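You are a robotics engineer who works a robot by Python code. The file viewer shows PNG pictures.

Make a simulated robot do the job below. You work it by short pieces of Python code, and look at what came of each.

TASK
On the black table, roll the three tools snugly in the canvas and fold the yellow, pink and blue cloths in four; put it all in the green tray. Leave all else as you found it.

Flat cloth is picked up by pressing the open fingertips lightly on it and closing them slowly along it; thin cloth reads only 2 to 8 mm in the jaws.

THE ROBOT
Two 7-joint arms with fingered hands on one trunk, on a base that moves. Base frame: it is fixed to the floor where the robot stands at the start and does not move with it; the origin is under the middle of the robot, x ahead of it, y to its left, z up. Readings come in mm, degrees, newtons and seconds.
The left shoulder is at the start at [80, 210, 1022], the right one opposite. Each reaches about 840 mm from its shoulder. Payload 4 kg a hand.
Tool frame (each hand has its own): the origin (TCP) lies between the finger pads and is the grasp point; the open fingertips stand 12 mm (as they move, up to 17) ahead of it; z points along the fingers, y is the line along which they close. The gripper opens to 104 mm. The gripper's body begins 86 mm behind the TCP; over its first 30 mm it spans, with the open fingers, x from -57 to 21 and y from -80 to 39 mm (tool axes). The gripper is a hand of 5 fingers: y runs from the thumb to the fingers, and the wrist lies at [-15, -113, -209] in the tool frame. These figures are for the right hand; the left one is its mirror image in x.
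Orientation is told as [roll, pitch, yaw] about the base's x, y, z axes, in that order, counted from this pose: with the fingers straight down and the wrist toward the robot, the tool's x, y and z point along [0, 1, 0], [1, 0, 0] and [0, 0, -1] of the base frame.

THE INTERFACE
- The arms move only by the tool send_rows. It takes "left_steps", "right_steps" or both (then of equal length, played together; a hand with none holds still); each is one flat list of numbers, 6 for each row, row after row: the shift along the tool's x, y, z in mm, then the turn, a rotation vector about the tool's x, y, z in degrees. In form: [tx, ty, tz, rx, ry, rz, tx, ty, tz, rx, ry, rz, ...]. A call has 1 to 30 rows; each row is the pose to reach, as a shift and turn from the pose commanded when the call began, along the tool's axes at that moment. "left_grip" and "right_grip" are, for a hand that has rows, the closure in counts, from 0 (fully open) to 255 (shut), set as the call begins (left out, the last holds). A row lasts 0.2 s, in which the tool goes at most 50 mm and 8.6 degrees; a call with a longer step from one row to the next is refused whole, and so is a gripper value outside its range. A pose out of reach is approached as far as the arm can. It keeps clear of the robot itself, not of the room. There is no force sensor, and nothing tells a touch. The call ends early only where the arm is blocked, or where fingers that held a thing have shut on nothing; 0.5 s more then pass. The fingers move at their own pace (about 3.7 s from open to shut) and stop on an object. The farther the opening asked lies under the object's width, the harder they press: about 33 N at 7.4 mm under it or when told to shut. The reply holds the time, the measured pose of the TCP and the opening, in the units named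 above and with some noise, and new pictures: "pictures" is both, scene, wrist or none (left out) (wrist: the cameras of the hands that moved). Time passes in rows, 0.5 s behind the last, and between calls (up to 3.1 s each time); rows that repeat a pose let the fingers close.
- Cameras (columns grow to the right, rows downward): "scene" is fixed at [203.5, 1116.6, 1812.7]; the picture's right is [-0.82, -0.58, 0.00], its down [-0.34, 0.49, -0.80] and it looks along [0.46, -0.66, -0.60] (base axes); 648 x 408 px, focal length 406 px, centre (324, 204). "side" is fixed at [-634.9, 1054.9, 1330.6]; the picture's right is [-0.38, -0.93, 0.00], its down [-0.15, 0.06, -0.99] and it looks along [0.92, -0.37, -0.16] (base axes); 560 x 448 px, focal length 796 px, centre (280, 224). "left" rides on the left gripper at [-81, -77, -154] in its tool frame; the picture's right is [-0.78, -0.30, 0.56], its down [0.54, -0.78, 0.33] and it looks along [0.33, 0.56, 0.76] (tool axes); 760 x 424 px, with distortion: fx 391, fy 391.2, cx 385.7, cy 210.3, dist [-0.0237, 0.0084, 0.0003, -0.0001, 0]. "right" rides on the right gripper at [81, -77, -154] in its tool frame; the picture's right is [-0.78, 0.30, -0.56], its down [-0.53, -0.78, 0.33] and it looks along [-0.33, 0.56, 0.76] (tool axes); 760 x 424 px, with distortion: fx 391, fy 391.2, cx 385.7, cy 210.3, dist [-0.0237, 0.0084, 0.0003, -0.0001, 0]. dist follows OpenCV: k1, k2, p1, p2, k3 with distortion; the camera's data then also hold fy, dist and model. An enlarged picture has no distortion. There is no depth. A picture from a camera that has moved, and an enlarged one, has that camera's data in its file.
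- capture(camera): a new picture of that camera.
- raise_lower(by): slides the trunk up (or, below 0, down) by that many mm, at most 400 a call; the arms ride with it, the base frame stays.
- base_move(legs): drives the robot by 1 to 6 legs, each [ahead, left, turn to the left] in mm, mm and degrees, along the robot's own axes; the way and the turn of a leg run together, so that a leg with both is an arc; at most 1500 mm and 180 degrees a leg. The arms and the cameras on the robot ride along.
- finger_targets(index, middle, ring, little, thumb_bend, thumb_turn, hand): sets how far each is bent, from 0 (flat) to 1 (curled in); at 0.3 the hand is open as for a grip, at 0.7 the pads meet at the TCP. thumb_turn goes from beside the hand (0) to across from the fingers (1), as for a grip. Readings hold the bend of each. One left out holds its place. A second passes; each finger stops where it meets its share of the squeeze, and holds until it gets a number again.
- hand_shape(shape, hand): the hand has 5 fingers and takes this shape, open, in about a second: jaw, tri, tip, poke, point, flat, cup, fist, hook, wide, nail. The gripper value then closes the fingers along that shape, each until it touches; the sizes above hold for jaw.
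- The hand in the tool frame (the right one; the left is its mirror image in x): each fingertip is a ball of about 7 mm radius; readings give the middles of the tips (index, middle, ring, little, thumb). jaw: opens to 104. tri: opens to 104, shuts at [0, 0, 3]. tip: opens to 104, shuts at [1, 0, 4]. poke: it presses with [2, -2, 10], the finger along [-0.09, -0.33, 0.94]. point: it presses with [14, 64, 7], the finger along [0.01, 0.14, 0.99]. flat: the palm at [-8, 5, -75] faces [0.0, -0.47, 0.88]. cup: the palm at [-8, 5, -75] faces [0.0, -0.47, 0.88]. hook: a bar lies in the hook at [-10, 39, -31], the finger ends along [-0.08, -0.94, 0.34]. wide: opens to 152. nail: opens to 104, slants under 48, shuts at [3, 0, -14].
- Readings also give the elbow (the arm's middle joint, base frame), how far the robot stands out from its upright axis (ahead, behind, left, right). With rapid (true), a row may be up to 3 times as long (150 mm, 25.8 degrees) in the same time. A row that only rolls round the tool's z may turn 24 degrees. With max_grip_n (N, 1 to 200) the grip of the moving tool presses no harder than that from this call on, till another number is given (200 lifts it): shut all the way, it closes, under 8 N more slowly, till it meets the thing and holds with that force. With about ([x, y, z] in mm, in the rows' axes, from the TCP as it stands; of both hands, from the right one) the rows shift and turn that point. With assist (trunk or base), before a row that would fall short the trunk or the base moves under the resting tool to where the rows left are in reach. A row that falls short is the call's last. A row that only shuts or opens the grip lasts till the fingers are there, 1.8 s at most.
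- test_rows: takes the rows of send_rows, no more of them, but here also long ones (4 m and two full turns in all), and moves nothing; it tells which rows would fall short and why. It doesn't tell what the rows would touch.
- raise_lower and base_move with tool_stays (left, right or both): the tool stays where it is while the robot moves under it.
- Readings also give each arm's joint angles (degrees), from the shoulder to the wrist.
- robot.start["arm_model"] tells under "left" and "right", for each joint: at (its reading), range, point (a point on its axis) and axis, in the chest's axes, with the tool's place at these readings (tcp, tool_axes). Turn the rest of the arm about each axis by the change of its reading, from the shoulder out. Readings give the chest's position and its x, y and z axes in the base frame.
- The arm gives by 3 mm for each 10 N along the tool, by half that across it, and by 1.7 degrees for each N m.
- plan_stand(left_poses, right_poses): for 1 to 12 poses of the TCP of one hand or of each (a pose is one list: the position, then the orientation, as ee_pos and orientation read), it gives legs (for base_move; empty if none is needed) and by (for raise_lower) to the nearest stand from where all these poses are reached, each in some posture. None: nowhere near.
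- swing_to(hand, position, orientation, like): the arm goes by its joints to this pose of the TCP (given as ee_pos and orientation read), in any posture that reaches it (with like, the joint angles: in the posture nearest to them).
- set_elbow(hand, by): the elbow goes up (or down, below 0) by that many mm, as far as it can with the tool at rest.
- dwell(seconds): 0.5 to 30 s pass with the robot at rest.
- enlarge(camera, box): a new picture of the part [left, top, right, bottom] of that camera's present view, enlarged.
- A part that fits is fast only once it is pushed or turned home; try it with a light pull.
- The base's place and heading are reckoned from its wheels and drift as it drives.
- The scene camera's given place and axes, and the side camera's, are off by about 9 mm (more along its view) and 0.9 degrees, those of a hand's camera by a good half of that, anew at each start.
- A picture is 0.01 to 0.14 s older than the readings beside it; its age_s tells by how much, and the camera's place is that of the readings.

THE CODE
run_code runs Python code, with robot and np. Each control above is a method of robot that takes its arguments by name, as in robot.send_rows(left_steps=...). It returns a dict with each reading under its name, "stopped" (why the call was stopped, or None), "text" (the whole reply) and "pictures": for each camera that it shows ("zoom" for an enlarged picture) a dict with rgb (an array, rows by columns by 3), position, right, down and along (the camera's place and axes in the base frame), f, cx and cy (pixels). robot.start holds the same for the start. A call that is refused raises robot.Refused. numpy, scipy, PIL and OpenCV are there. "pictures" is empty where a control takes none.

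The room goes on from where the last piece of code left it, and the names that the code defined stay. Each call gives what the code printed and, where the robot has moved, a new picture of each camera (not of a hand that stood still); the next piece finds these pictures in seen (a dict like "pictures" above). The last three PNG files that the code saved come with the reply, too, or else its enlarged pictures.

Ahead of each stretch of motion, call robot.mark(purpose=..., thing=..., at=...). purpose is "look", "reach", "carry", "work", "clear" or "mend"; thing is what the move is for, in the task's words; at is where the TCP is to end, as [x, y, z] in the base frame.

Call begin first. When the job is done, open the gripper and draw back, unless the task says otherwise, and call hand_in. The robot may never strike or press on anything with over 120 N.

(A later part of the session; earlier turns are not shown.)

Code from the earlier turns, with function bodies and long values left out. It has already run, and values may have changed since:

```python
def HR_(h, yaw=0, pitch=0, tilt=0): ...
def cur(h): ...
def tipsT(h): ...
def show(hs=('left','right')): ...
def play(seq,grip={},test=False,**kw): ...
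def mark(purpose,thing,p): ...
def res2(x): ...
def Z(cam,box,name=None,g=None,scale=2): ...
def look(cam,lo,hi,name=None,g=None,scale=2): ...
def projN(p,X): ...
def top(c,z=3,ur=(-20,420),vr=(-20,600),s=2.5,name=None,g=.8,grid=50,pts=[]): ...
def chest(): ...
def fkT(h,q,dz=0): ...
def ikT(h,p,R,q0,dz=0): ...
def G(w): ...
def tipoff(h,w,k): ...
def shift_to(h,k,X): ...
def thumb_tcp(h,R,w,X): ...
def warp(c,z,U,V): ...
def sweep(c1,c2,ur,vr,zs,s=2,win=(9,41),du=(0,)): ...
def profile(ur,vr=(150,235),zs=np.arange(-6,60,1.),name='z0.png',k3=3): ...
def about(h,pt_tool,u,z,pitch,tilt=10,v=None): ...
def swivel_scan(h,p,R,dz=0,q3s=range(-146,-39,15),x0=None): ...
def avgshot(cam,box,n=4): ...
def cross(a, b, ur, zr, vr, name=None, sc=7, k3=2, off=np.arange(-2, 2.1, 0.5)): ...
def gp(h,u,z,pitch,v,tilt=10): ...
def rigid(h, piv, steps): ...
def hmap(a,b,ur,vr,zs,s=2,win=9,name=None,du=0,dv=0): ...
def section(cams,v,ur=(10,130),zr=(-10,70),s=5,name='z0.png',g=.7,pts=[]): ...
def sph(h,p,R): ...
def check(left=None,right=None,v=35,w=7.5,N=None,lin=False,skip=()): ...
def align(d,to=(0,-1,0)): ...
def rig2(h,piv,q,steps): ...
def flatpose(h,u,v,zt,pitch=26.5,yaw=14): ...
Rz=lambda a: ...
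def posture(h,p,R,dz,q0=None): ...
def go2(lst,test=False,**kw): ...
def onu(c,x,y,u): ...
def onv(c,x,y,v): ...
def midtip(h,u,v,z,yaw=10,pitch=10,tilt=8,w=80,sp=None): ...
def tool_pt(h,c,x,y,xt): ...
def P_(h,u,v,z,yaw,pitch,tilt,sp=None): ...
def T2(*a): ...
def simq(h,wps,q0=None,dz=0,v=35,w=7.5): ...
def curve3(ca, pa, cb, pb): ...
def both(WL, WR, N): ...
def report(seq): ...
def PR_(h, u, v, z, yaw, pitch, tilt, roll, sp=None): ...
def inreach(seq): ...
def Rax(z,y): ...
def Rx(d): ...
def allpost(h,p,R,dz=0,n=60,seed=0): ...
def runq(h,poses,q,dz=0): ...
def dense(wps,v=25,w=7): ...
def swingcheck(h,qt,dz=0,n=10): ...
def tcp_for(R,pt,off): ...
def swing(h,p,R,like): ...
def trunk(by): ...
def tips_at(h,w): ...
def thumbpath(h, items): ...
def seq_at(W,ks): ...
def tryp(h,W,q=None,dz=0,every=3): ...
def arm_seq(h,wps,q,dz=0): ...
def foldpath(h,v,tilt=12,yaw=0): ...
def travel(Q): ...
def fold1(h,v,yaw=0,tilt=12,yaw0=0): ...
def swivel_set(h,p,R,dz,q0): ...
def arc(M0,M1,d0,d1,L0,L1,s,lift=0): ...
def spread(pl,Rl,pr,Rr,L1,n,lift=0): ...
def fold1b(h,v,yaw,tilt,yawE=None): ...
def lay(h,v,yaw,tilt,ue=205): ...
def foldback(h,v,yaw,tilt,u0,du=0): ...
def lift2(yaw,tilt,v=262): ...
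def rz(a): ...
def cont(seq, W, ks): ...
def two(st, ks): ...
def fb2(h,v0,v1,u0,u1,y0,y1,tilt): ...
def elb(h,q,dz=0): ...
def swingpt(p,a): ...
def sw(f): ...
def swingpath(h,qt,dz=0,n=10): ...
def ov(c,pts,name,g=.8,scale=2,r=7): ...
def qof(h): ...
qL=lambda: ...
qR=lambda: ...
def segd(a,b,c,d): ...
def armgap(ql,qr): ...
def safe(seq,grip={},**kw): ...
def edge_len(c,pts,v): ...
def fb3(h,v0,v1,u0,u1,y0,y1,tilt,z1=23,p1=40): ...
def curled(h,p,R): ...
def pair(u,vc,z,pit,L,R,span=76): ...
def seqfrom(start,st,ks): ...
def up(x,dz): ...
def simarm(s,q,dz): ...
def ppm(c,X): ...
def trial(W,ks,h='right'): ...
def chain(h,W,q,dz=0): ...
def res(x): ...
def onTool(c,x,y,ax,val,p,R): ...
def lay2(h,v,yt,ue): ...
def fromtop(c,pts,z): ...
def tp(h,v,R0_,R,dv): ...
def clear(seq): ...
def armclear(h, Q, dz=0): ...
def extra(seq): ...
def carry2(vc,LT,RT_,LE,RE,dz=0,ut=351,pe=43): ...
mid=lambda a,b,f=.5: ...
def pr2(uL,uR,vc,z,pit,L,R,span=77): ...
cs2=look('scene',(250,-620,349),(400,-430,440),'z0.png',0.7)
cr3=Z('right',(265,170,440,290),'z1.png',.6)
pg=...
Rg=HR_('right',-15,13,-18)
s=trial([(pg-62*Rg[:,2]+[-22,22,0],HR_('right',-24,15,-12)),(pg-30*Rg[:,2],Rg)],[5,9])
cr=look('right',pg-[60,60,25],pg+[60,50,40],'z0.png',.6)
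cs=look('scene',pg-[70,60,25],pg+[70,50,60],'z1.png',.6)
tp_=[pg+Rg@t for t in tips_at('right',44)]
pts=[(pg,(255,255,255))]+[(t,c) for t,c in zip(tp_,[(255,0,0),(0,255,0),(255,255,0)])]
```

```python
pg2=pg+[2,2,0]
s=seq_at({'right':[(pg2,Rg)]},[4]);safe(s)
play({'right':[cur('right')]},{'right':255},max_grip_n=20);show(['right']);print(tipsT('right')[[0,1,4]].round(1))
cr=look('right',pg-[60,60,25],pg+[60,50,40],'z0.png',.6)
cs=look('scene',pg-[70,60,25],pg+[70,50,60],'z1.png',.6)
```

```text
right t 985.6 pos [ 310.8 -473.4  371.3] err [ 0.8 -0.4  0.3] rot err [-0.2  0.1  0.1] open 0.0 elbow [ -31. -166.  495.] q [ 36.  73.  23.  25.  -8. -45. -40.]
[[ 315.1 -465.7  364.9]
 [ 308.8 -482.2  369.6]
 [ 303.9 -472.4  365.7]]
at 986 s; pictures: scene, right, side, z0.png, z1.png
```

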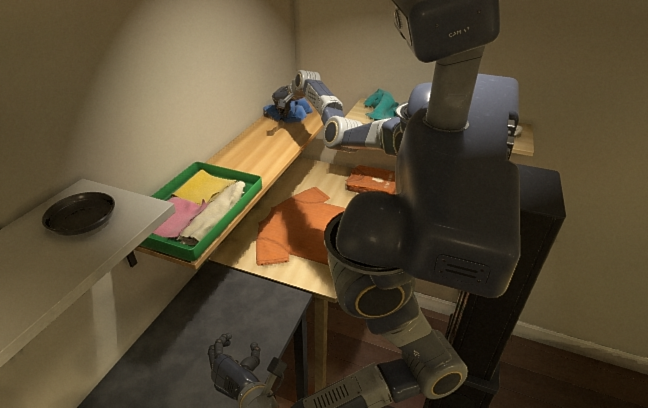

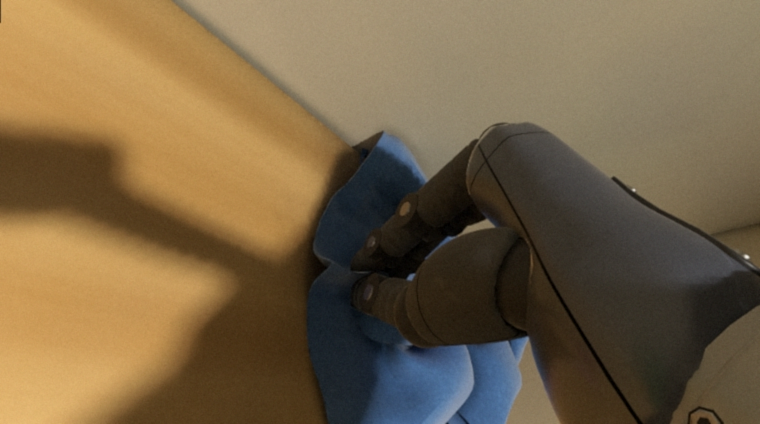

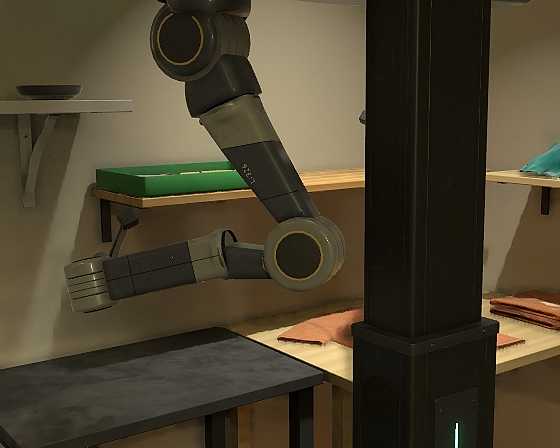

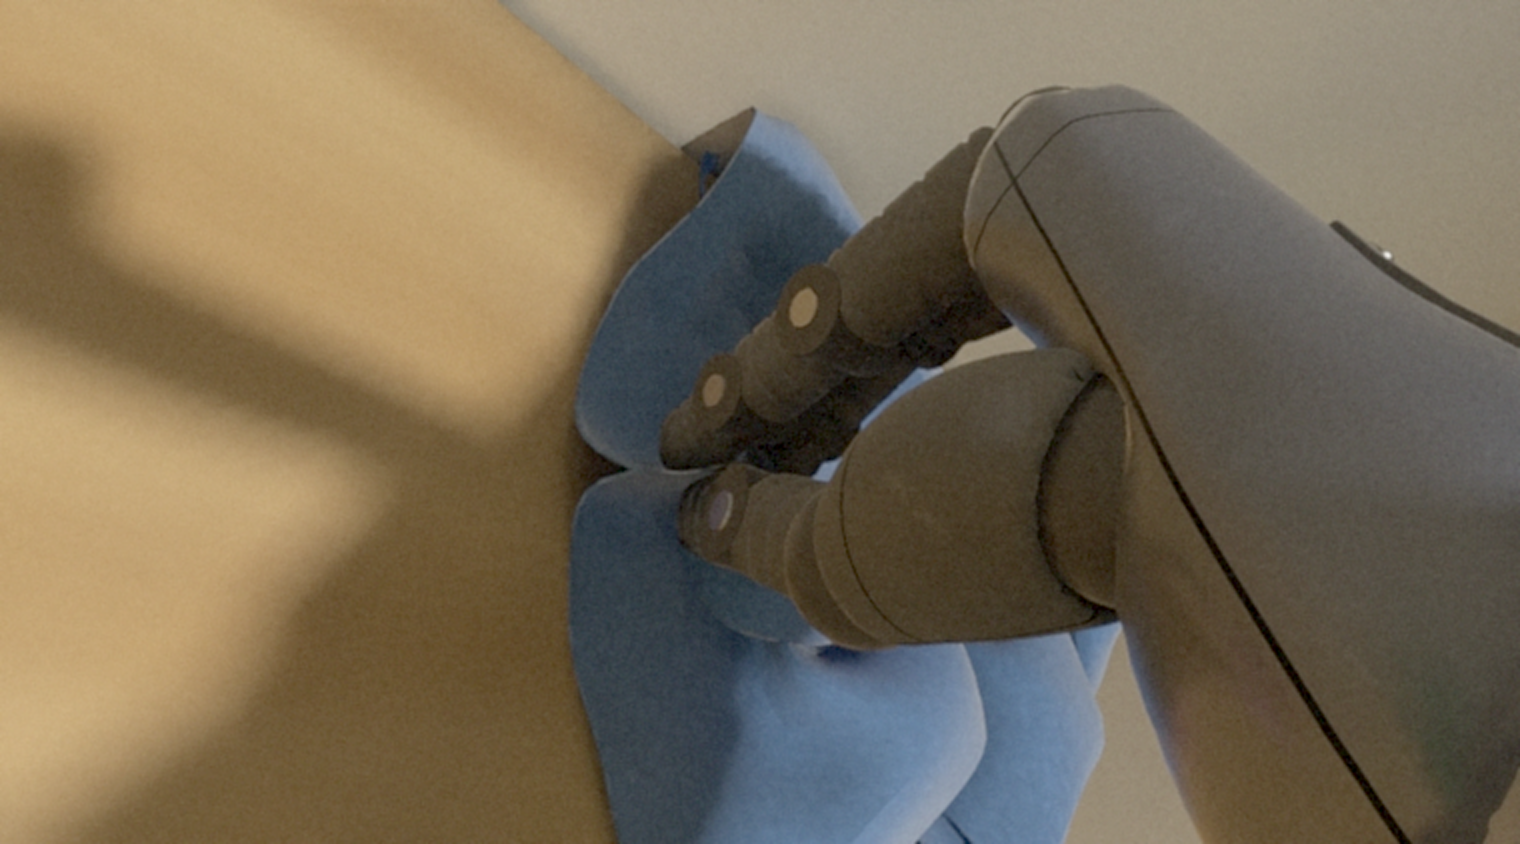

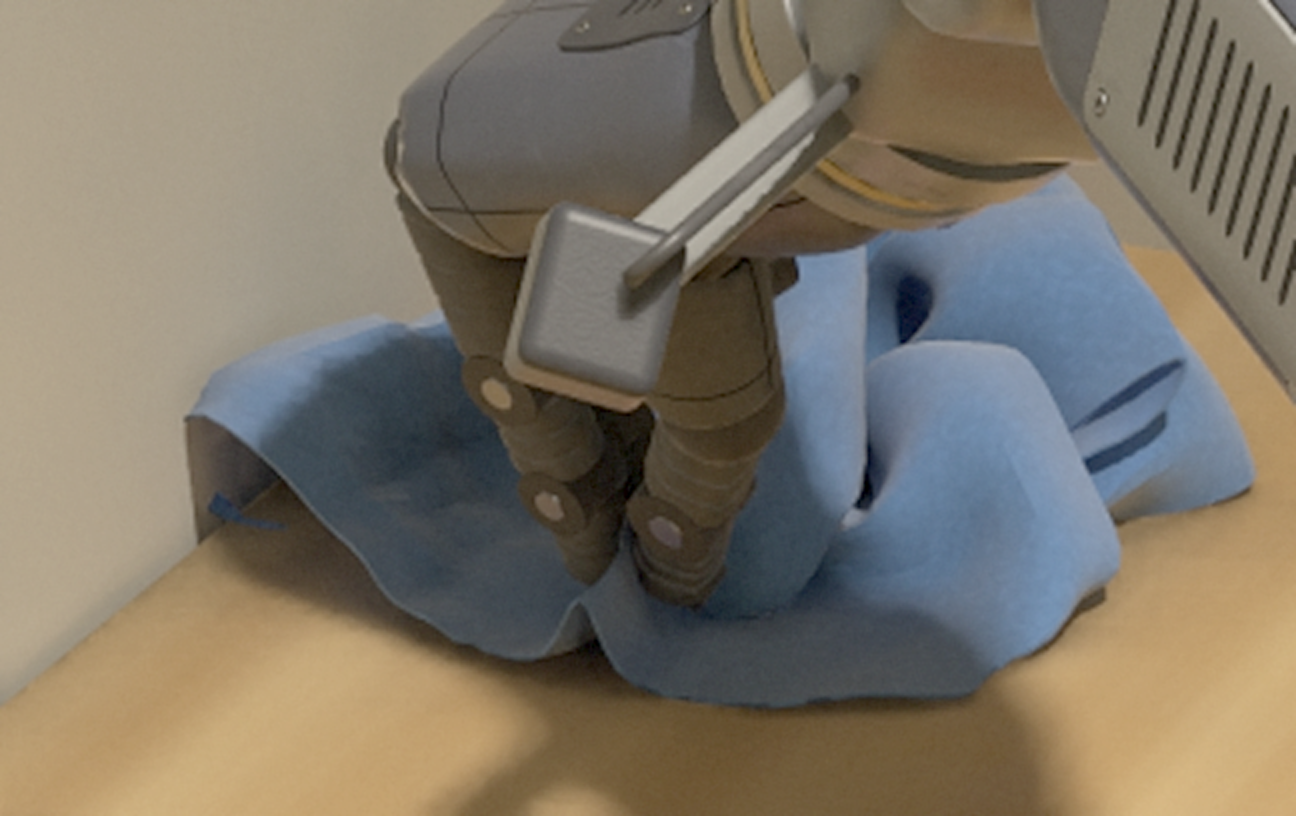

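```python
W=[P_('right',*x) for x in[(292,-450,455,-20,18,-16),(228,-385,570,-30,30,-14),(105,-280,595,-32,36,-12),(68,-100,520,-26,28,-8),(78,110,410,-18,17,0)]]
s=trial(W,[5,10,15,21,30]);print(inreach(s))
```

```text
(4, np.float64(0.0), 295, 8) [[31.0, 69.0, 24.0, 48.0, -10.0, -58.0, -34.0], [21.0, 64.0, 23.0, 83.0, -18.0, -73.0, -24.0], [13.0, 54.0, 22.0, 122.0, -20.0, -94.0, -25.0], [-10.0, 37.0, 7.0, 140.0, -39.0, -110.0, -10.0], [-35.0, 21.0, -7.0, 126.0, -45.0, -108.0, 31.0]]
rows 30 span 325 910 {'rshelf': (35, 0, 12)}
max step 37.0
True
at 986 s; pictures: scene, side
```

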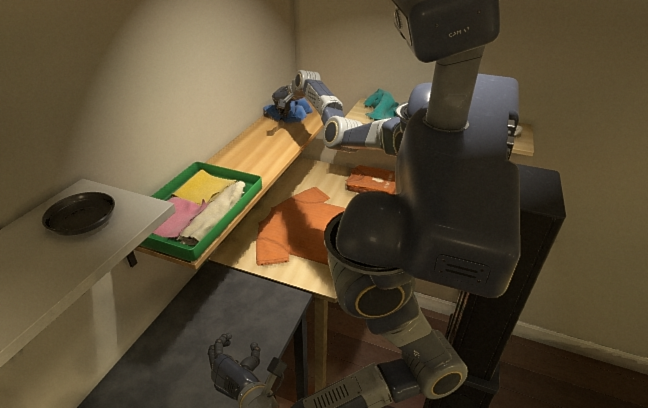

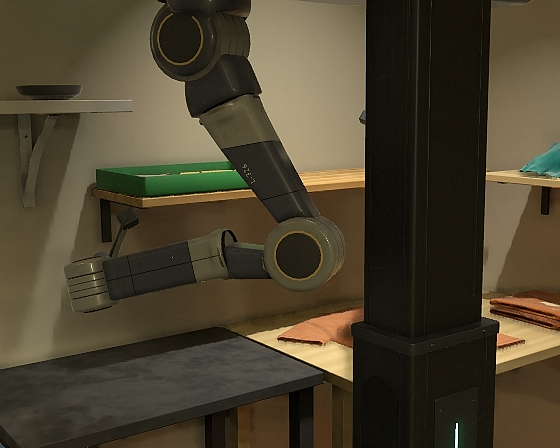

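```python
W=[P_('right',*x) for x in[(292,-450,455,-20,18,-16),(228,-385,570,-30,30,-14),(105,-280,590,-32,39,-12),(68,-100,515,-26,32,-6),(76,115,395,-16,19,4)]]
s_all=trial(W,[5,10,15,21,30])
mark('carry','blue cloth to the black table',(76,115,395))
safe({'right':s_all['right'][:9]});show(['right'])
cs=look('scene',(180,-600,349),(400,-350,580),'z0.png',.7)
cr=Z('right',(180,130,580,424),'z1.png',.7)
```

```text
(3, np.float64(0.0), 272, 9) [[31.0, 69.0, 24.0, 48.0, -10.0, -58.0, -34.0], [21.0, 64.0, 23.0, 83.0, -18.0, -73.0, -24.0], [13.0, 50.0, 23.0, 124.0, -17.0, -90.0, -24.0], [-12.0, 30.0, 10.0, 144.0, -35.0, -103.0, -6.0], [-36.0, 13.0, -6.0, 129.0, -42.0, -99.0, 35.0]]
rows 30 span 312 910 {'rshelf': (35, 0, 12)}
max step 37.0
right t 989.0 pos [ 244.8 -401.5  557.9] err [ 0.2 -0.5  1.1] rot err [ 0.1 -0.   0.3] open 0.0 elbow [ -14. -104.  464.] q [ 24.  66.  24.  76. -16. -71. -26.]
at 990 s; pictures: scene, right, side, z0.png, z1.png
```

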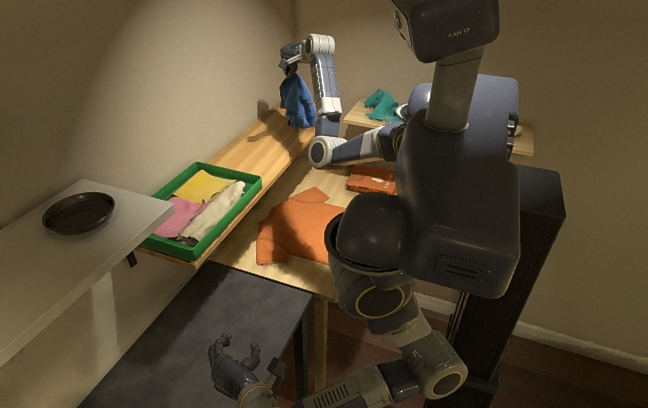

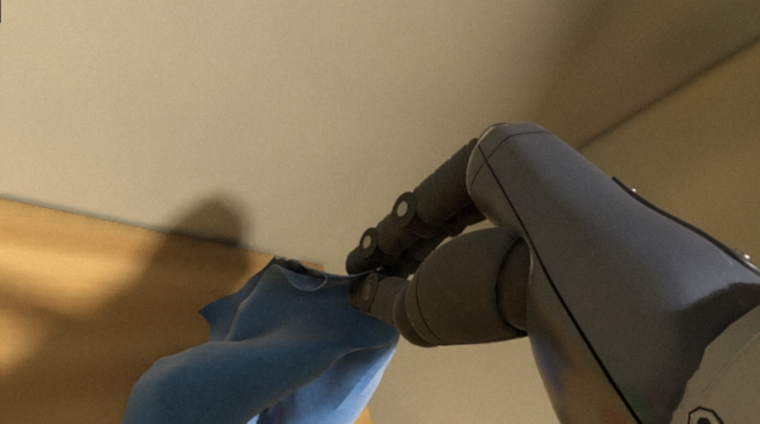

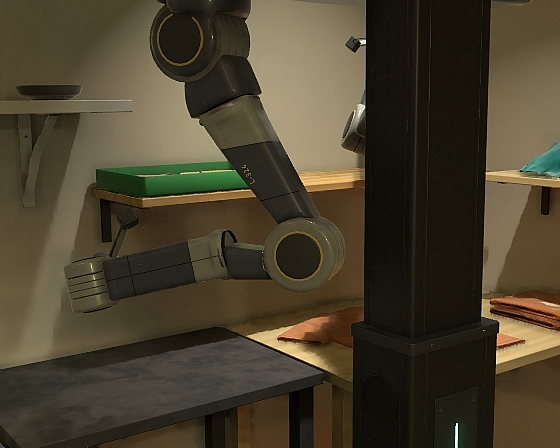

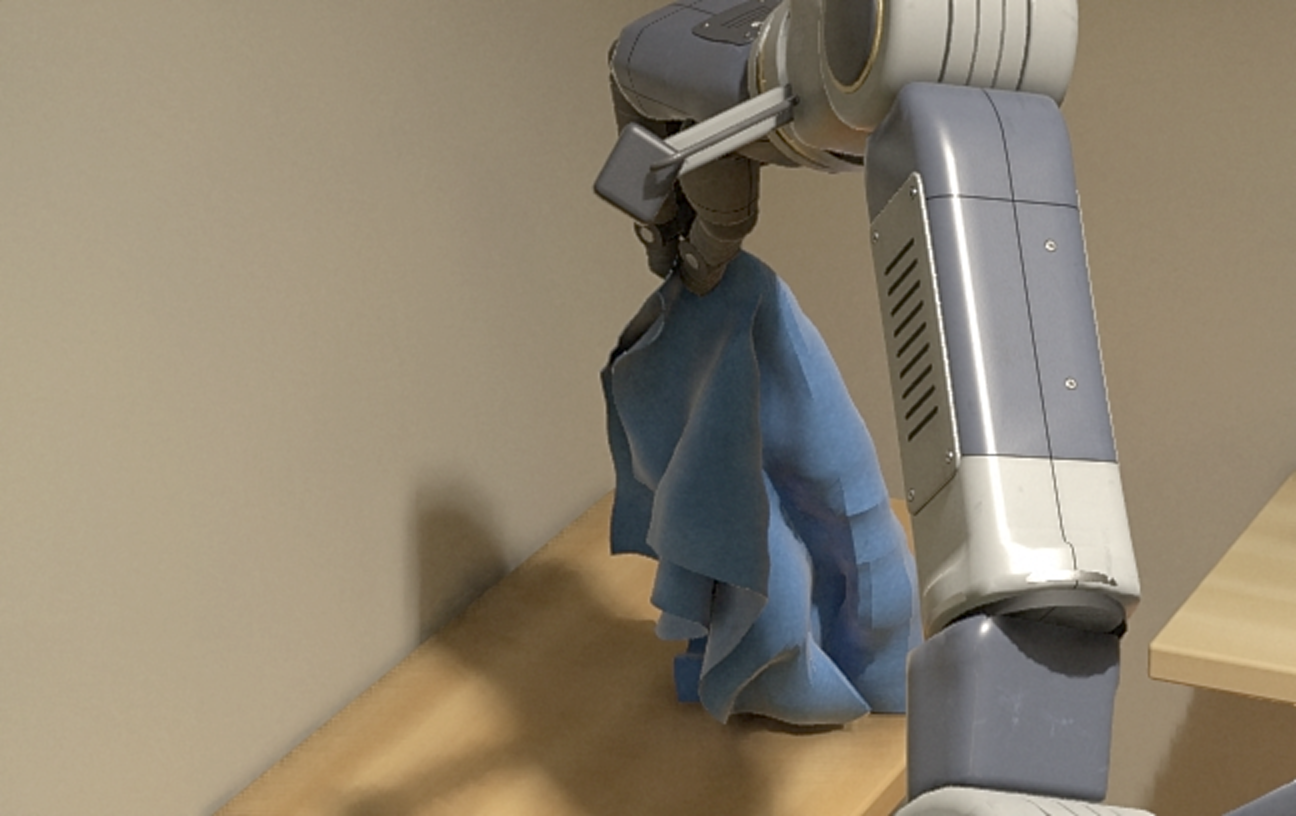

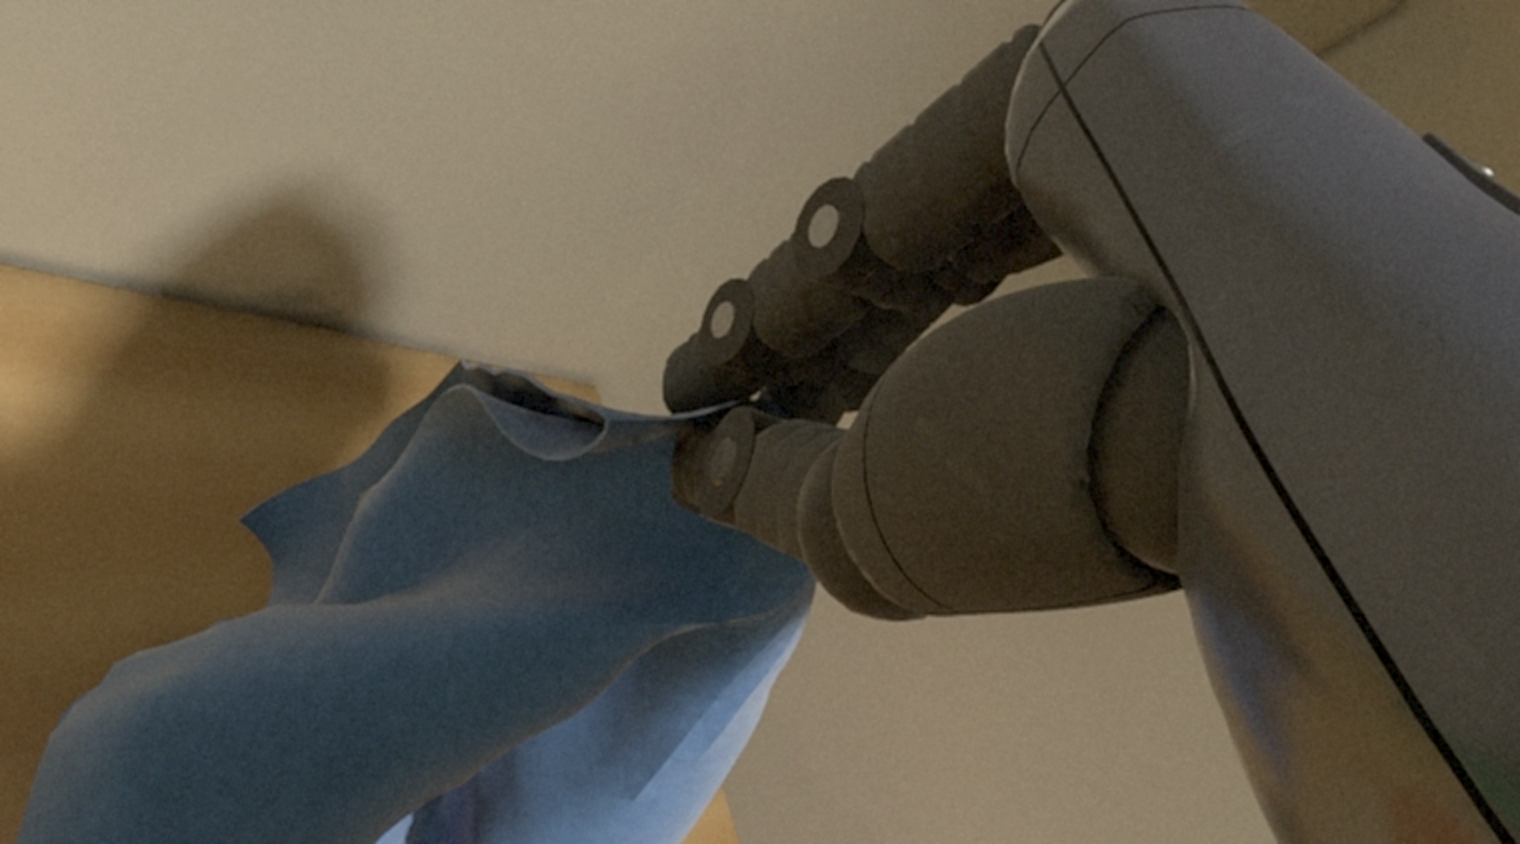

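```python
safe({'right':s_all['right'][9:]});show()
cs=look('scene',(10,50,90),(150,220,400),'z0.png',.6)
cd=look('side',(10,50,90),(150,220,400),'z1.png',.6)
cl=look('left',(10,50,120),(150,220,400),'z2.png',.7)
```

```text
left t 994.8 pos [ 10.6 375.1 234.6] err [ 0.6  0.1 -0.4] rot err [0.1 0.1 0.1] open 42.8 elbow [-386.  337.  337.] q [ 31. -24.  10. 100.  87. -72. -36.]
right t 994.8 pos [ 76.2 113.6 395.3] err [ 0.2 -1.4  0.3] rot err [0.1 0.2 0.1] open 0.0 elbow [-224.   21.  305.] q [-37.  13.  -4. 130. -41. -98.  34.]
at 996 s; pictures: scene, right, side, z0.png, z1.png, z2.png
```

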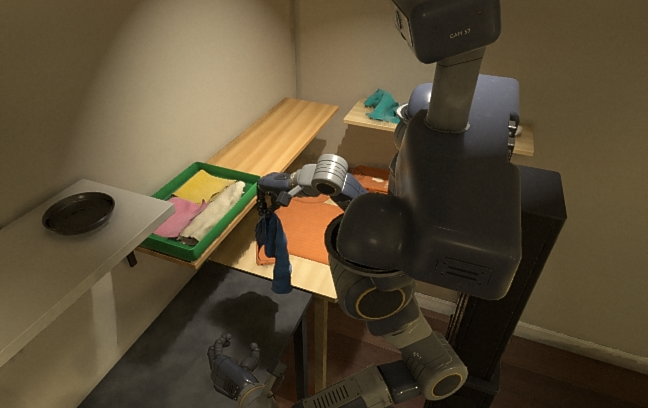

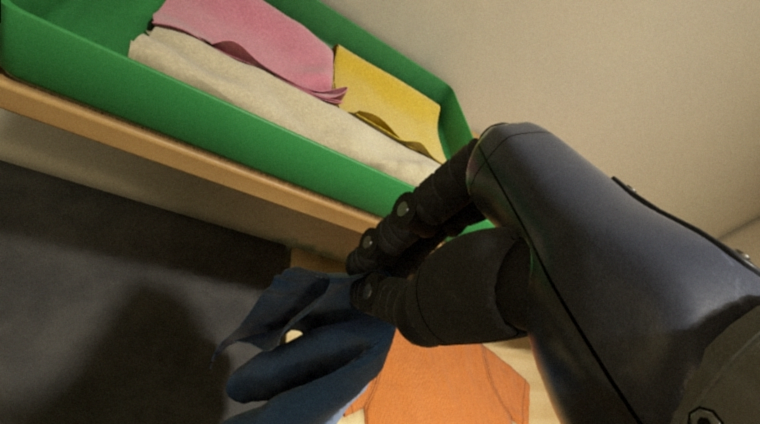

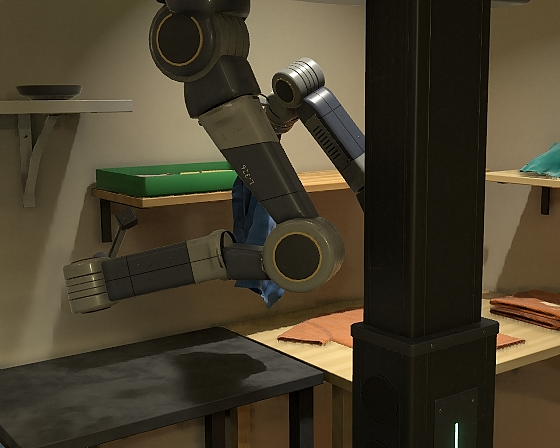

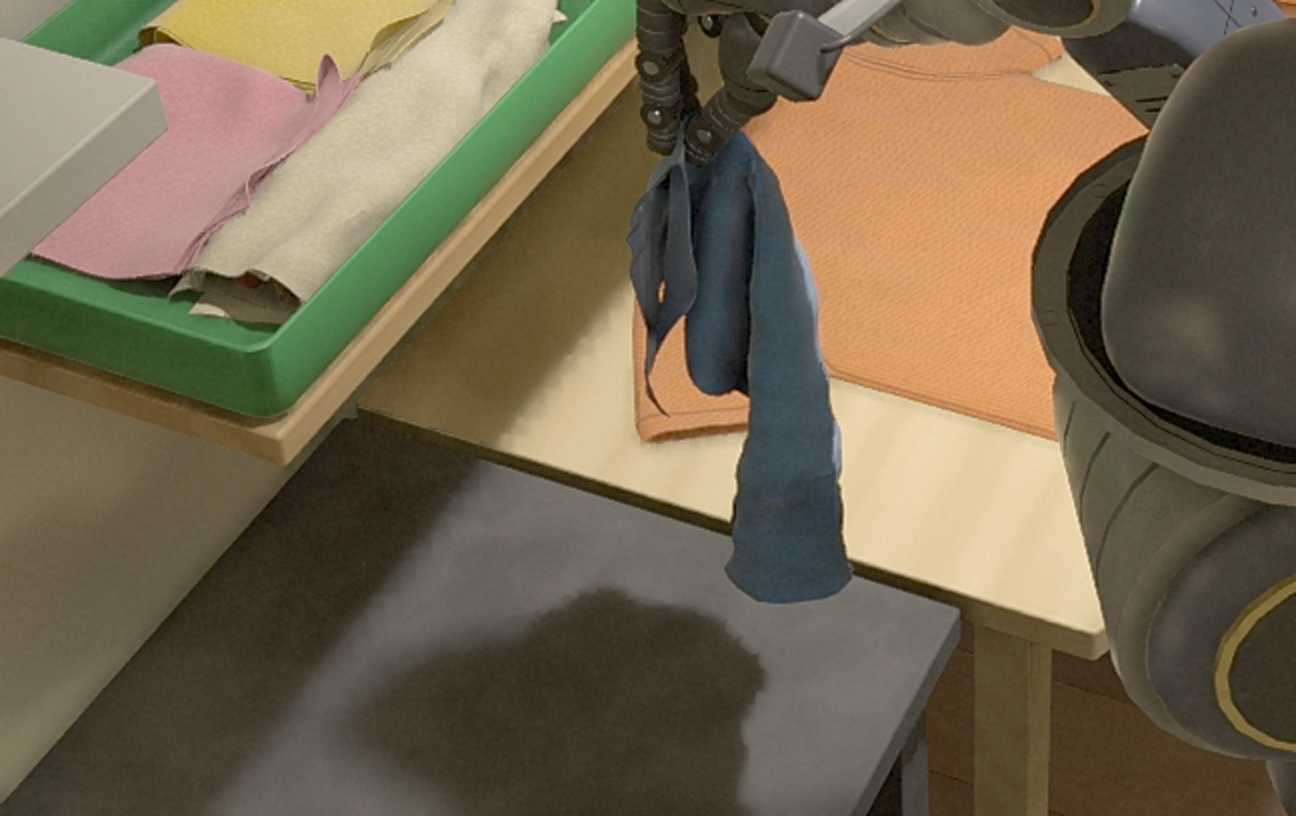

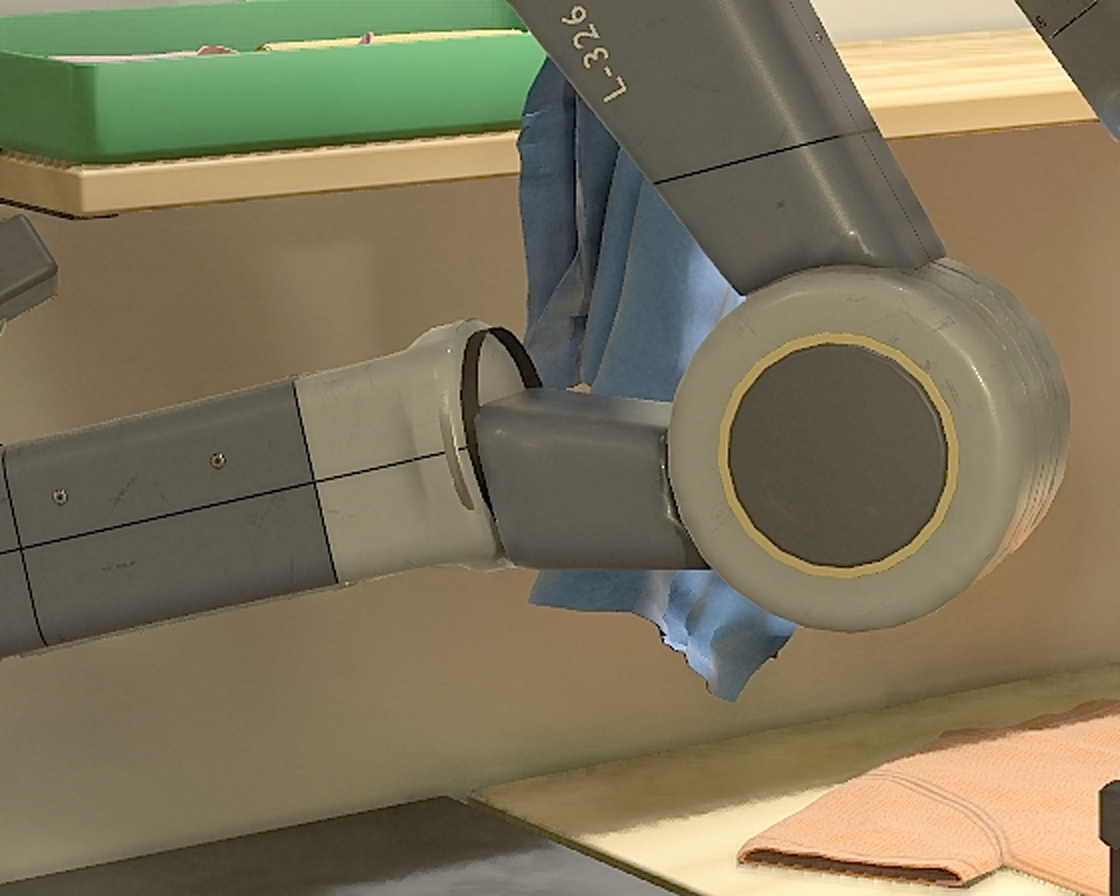

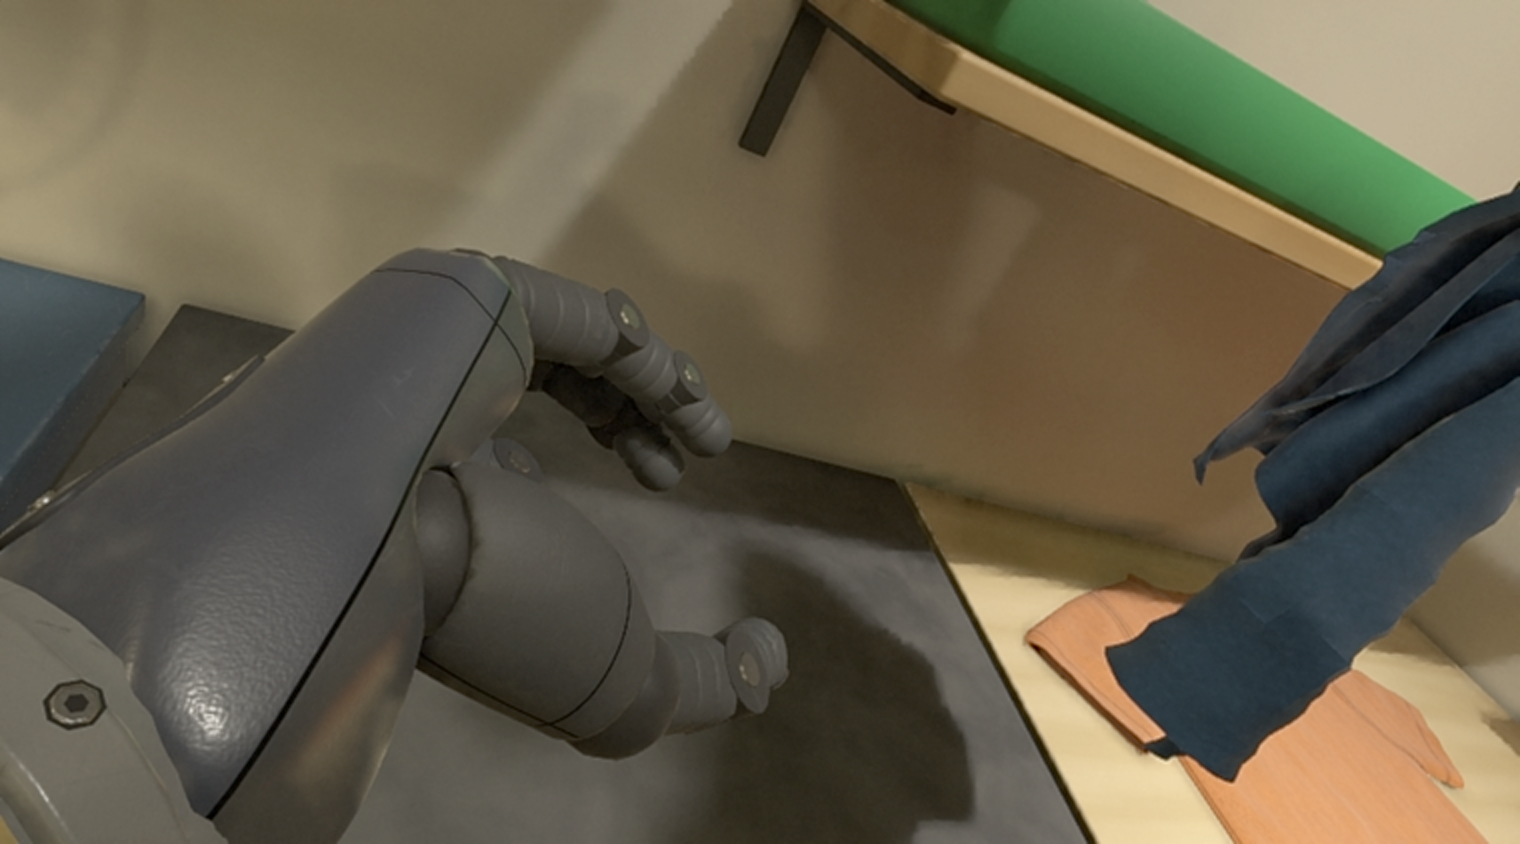

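```python
tip,e=T2((cs,668,415),(cl,1200,483));print(tip,e)
cs1=look('scene',(50,110,215),(120,180,395),'z0.png',.45)
cl1=Z('left',(600,100,760,290),'z1.png',.5)
cr1=Z('right',(195,255,385,400),'z2.png',.45)
```

```text
[ 82.3 145.3 250.7] [1.9, 1.9]
at 998 s; pictures: z0.png, z1.png, z2.png
```

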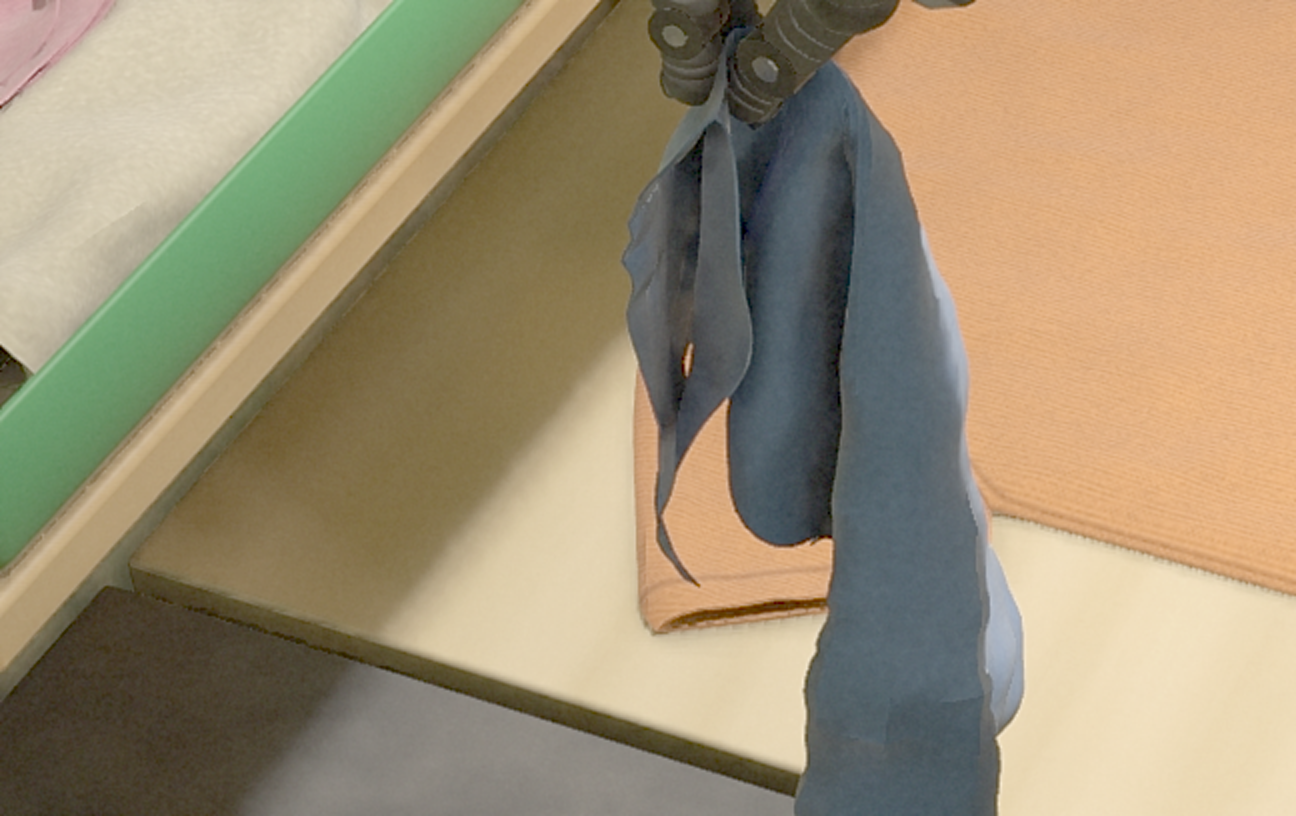

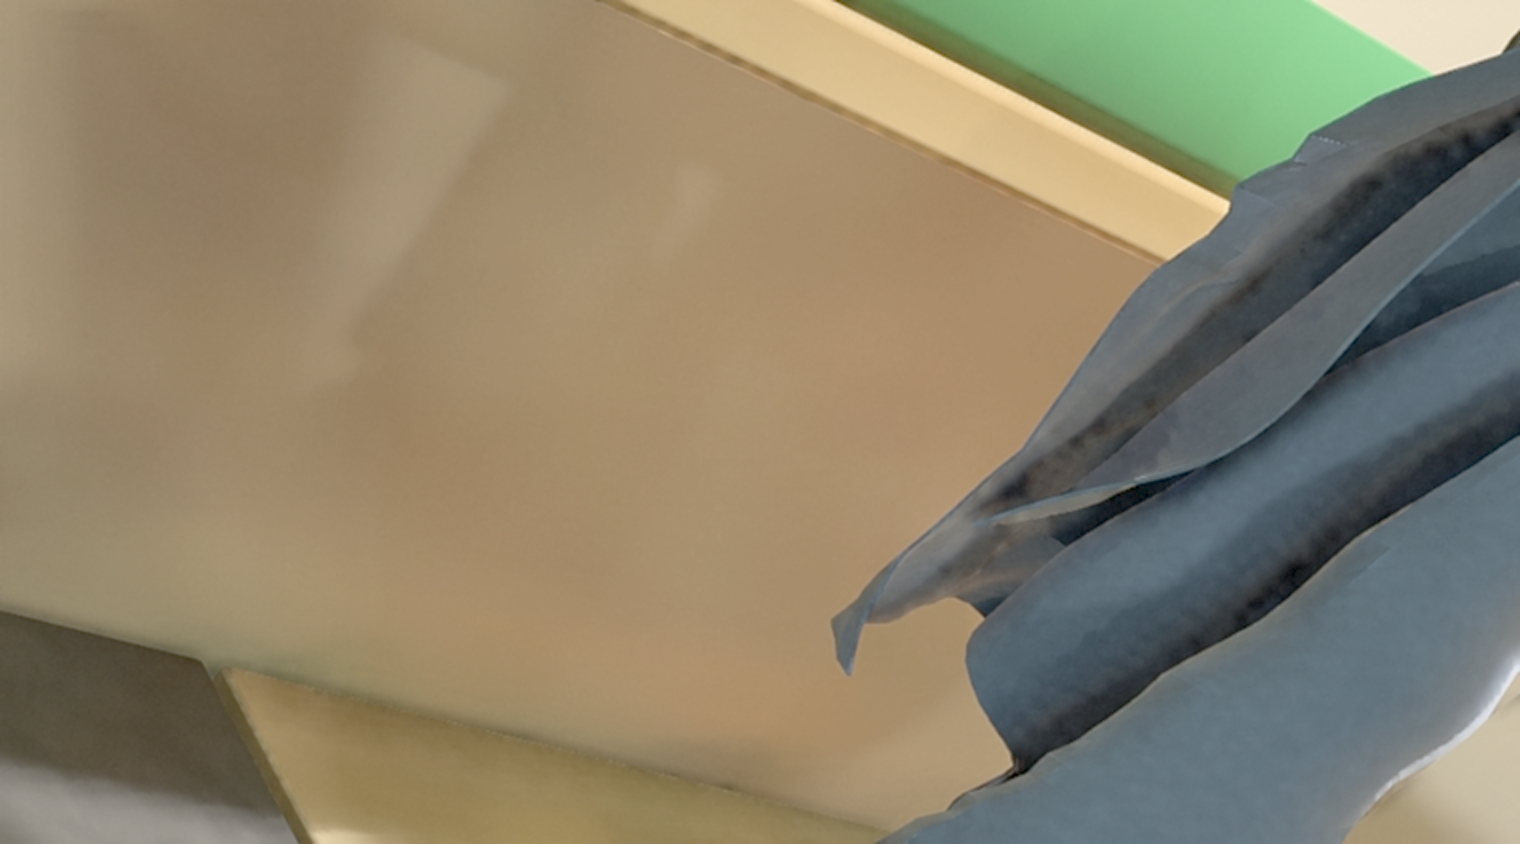

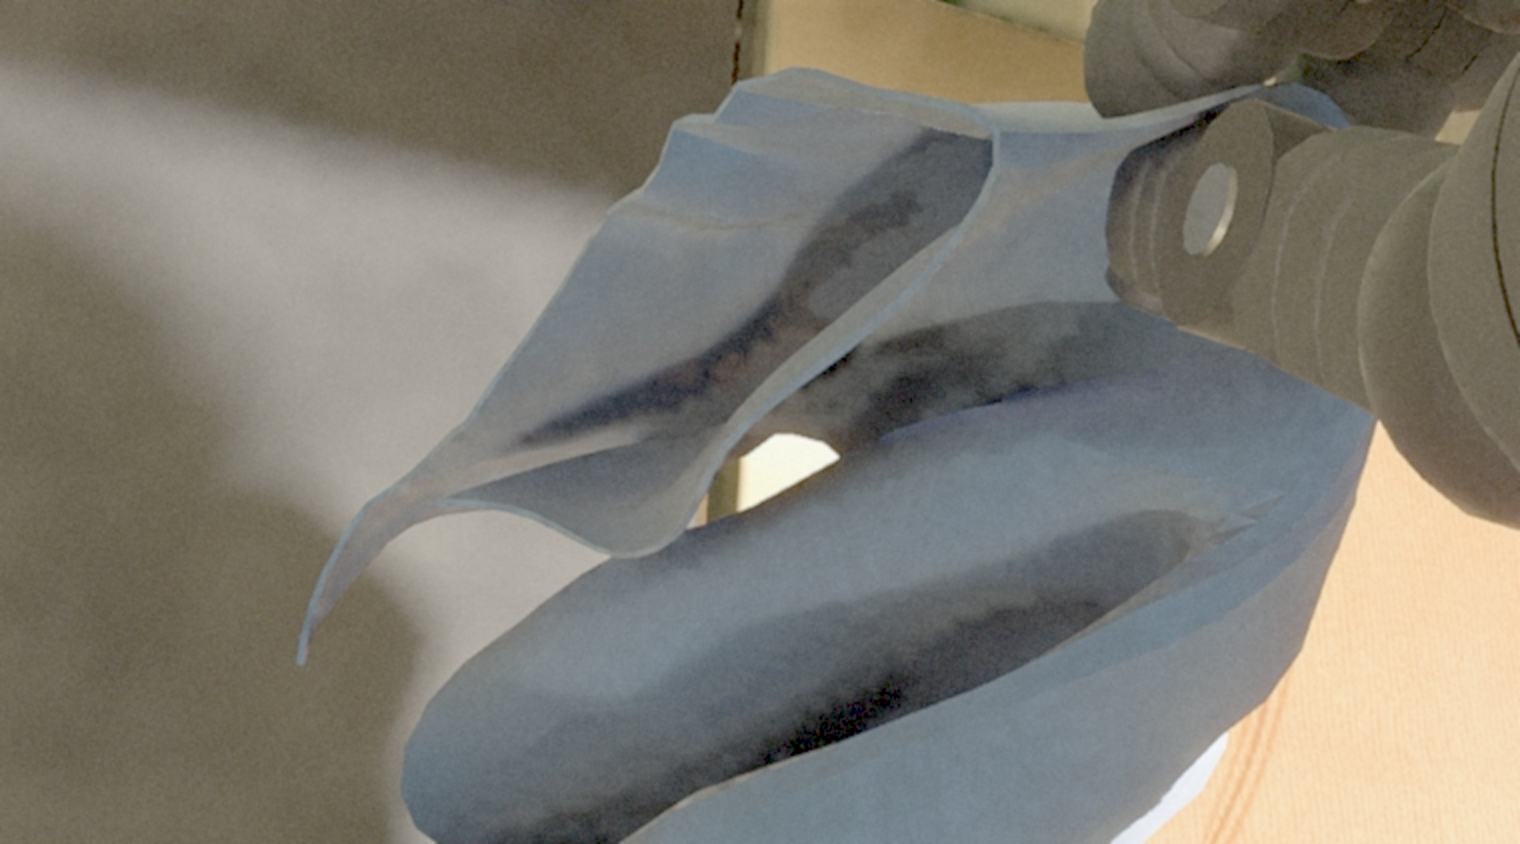

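```python
print('far tip',T2((cs1,698,584),(cl1,848,674),(cr1,302,664)),'near tip',T2((cs1,668,428),(cl1,985,523),(cr1,440,500)))
print('apex',T2((cs1,717,122),(cr1,995,140)))
farS=[(717,122),(690,150),(658,178),(632,222),(622,260),(632,285),(626,315),(640,375),(660,430),(656,490),(658,530),(672,565),(698,584)]
farR=[(985,120),(900,95),(800,68),(738,85),(680,120),(612,210),(540,320),(470,415),(410,470),(365,510),(325,580),(302,664)]
farL=[(1520,50),(1420,82),(1350,112),(1310,137),(1240,182),(1228,222),(1160,268),(1100,345),(1025,448),(950,515),(890,565),(865,610),(848,674)]
A=np.array(curve3(cl1,farL,cs1,farS));print(A);B=np.array(curve3(cr1,farR,cl1,farL));print(B)
nearS=[(717,122),(735,170),(742,240),(748,310),(752,350),(740,385),(715,410),(690,440),(668,428)]
nearR=[(995,160),(950,245),(870,325),(780,395),(722,460),(690,520),(650,553),(600,548),(520,512),(440,500)]
nearL=[(1520,180),(1440,260),(1370,325),(1310,390),(1250,440),(1190,470),(1130,482),(1060,497),(985,523)]
C=np.array(curve3(cr1,nearR,cl1,nearL));print(C)
print('far lower edge',curve3(cl1,[(865,622),(910,612),(950,598),(975,608)],cr1,[(302,664),(320,625),(370,560),(420,520),(520,512),(700,480),(740,455),(780,433),(840,455)]))
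```

```text
far tip (array([ 80.4, 147.3, 251.4]), [1.4, 1.4, 0.4]) near tip (array([ 86.4, 142.3, 289.3]), [6.4, 3.0, 4.2])
apex (array([ 64.7, 141.6, 398.6]), [0.0, 0.0])
[[ 74.8 148.  386.5   0. ]
 [ 80.2 151.7 377.4   0. ]
 [ 82.7 155.2 369.7   0. ]
 [ 83.8 156.6 364.2   0. ]
 [ 40.1 222.4 354.7   0.5]
 [ 84.9 154.8 348.4   0. ]
 [ 47.2 211.8 341.2   0.6]
 [ 54.6 199.9 327.9   0.2]
 [132.1  83.4 290.    0. ]
 [ 77.1 165.3 288.8   0.1]
 [ 86.9 152.  272.2   1. ]
 [ 94.9 138.1 258.7   0.1]
 [205.  -37.  187.5   0.1]]
[[126.3  97.7 318.7   0.1]
 [114.5 117.  334.7   0.1]
 [ 80.6 148.5 379.6   0. ]
 [ 78.6 153.  378.1   0. ]
 [ 72.1 158.4 380.9   0. ]
 [ 93.3 146.7 333.9   0.1]
 [ 91.3 146.1 314.6   0. ]
 [ 89.2 146.4 297.    0. ]
 [ 90.3 147.2 280.6   0. ]
 [ 90.3 148.2 269.2   0. ]
 [ 86.2 148.8 259.7   0. ]
 [ 80.9 147.8 250.9   0.7]]
[[ 77.5 126.3 373.6   3.5]
 [ 71.8 130.9 372.5   0.8]
 [ 68.8 134.2 364.    0. ]
 [ 66.8 137.2 353.6   0. ]
 [ 67.1 136.4 340.1   0. ]
 [ 70.  131.7 321.9   0.1]
 [ 66.8 135.8 322.2   0.8]
 [ 63.9 141.7 326.5   0. ]
 [ 55.4 156.4 349.    0. ]
 [ 49.6 166.  361.2   0. ]]
far lower edge [[88.9, 144.5, 259.1, 0.0], [80.8, 148.9, 267.5, 0.0], [75.0, 152.1, 275.0, 0.0], [111.9, 87.2, 259.5, 0.1]]
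at 998 s; pictures: none, as the robot has not moved
```

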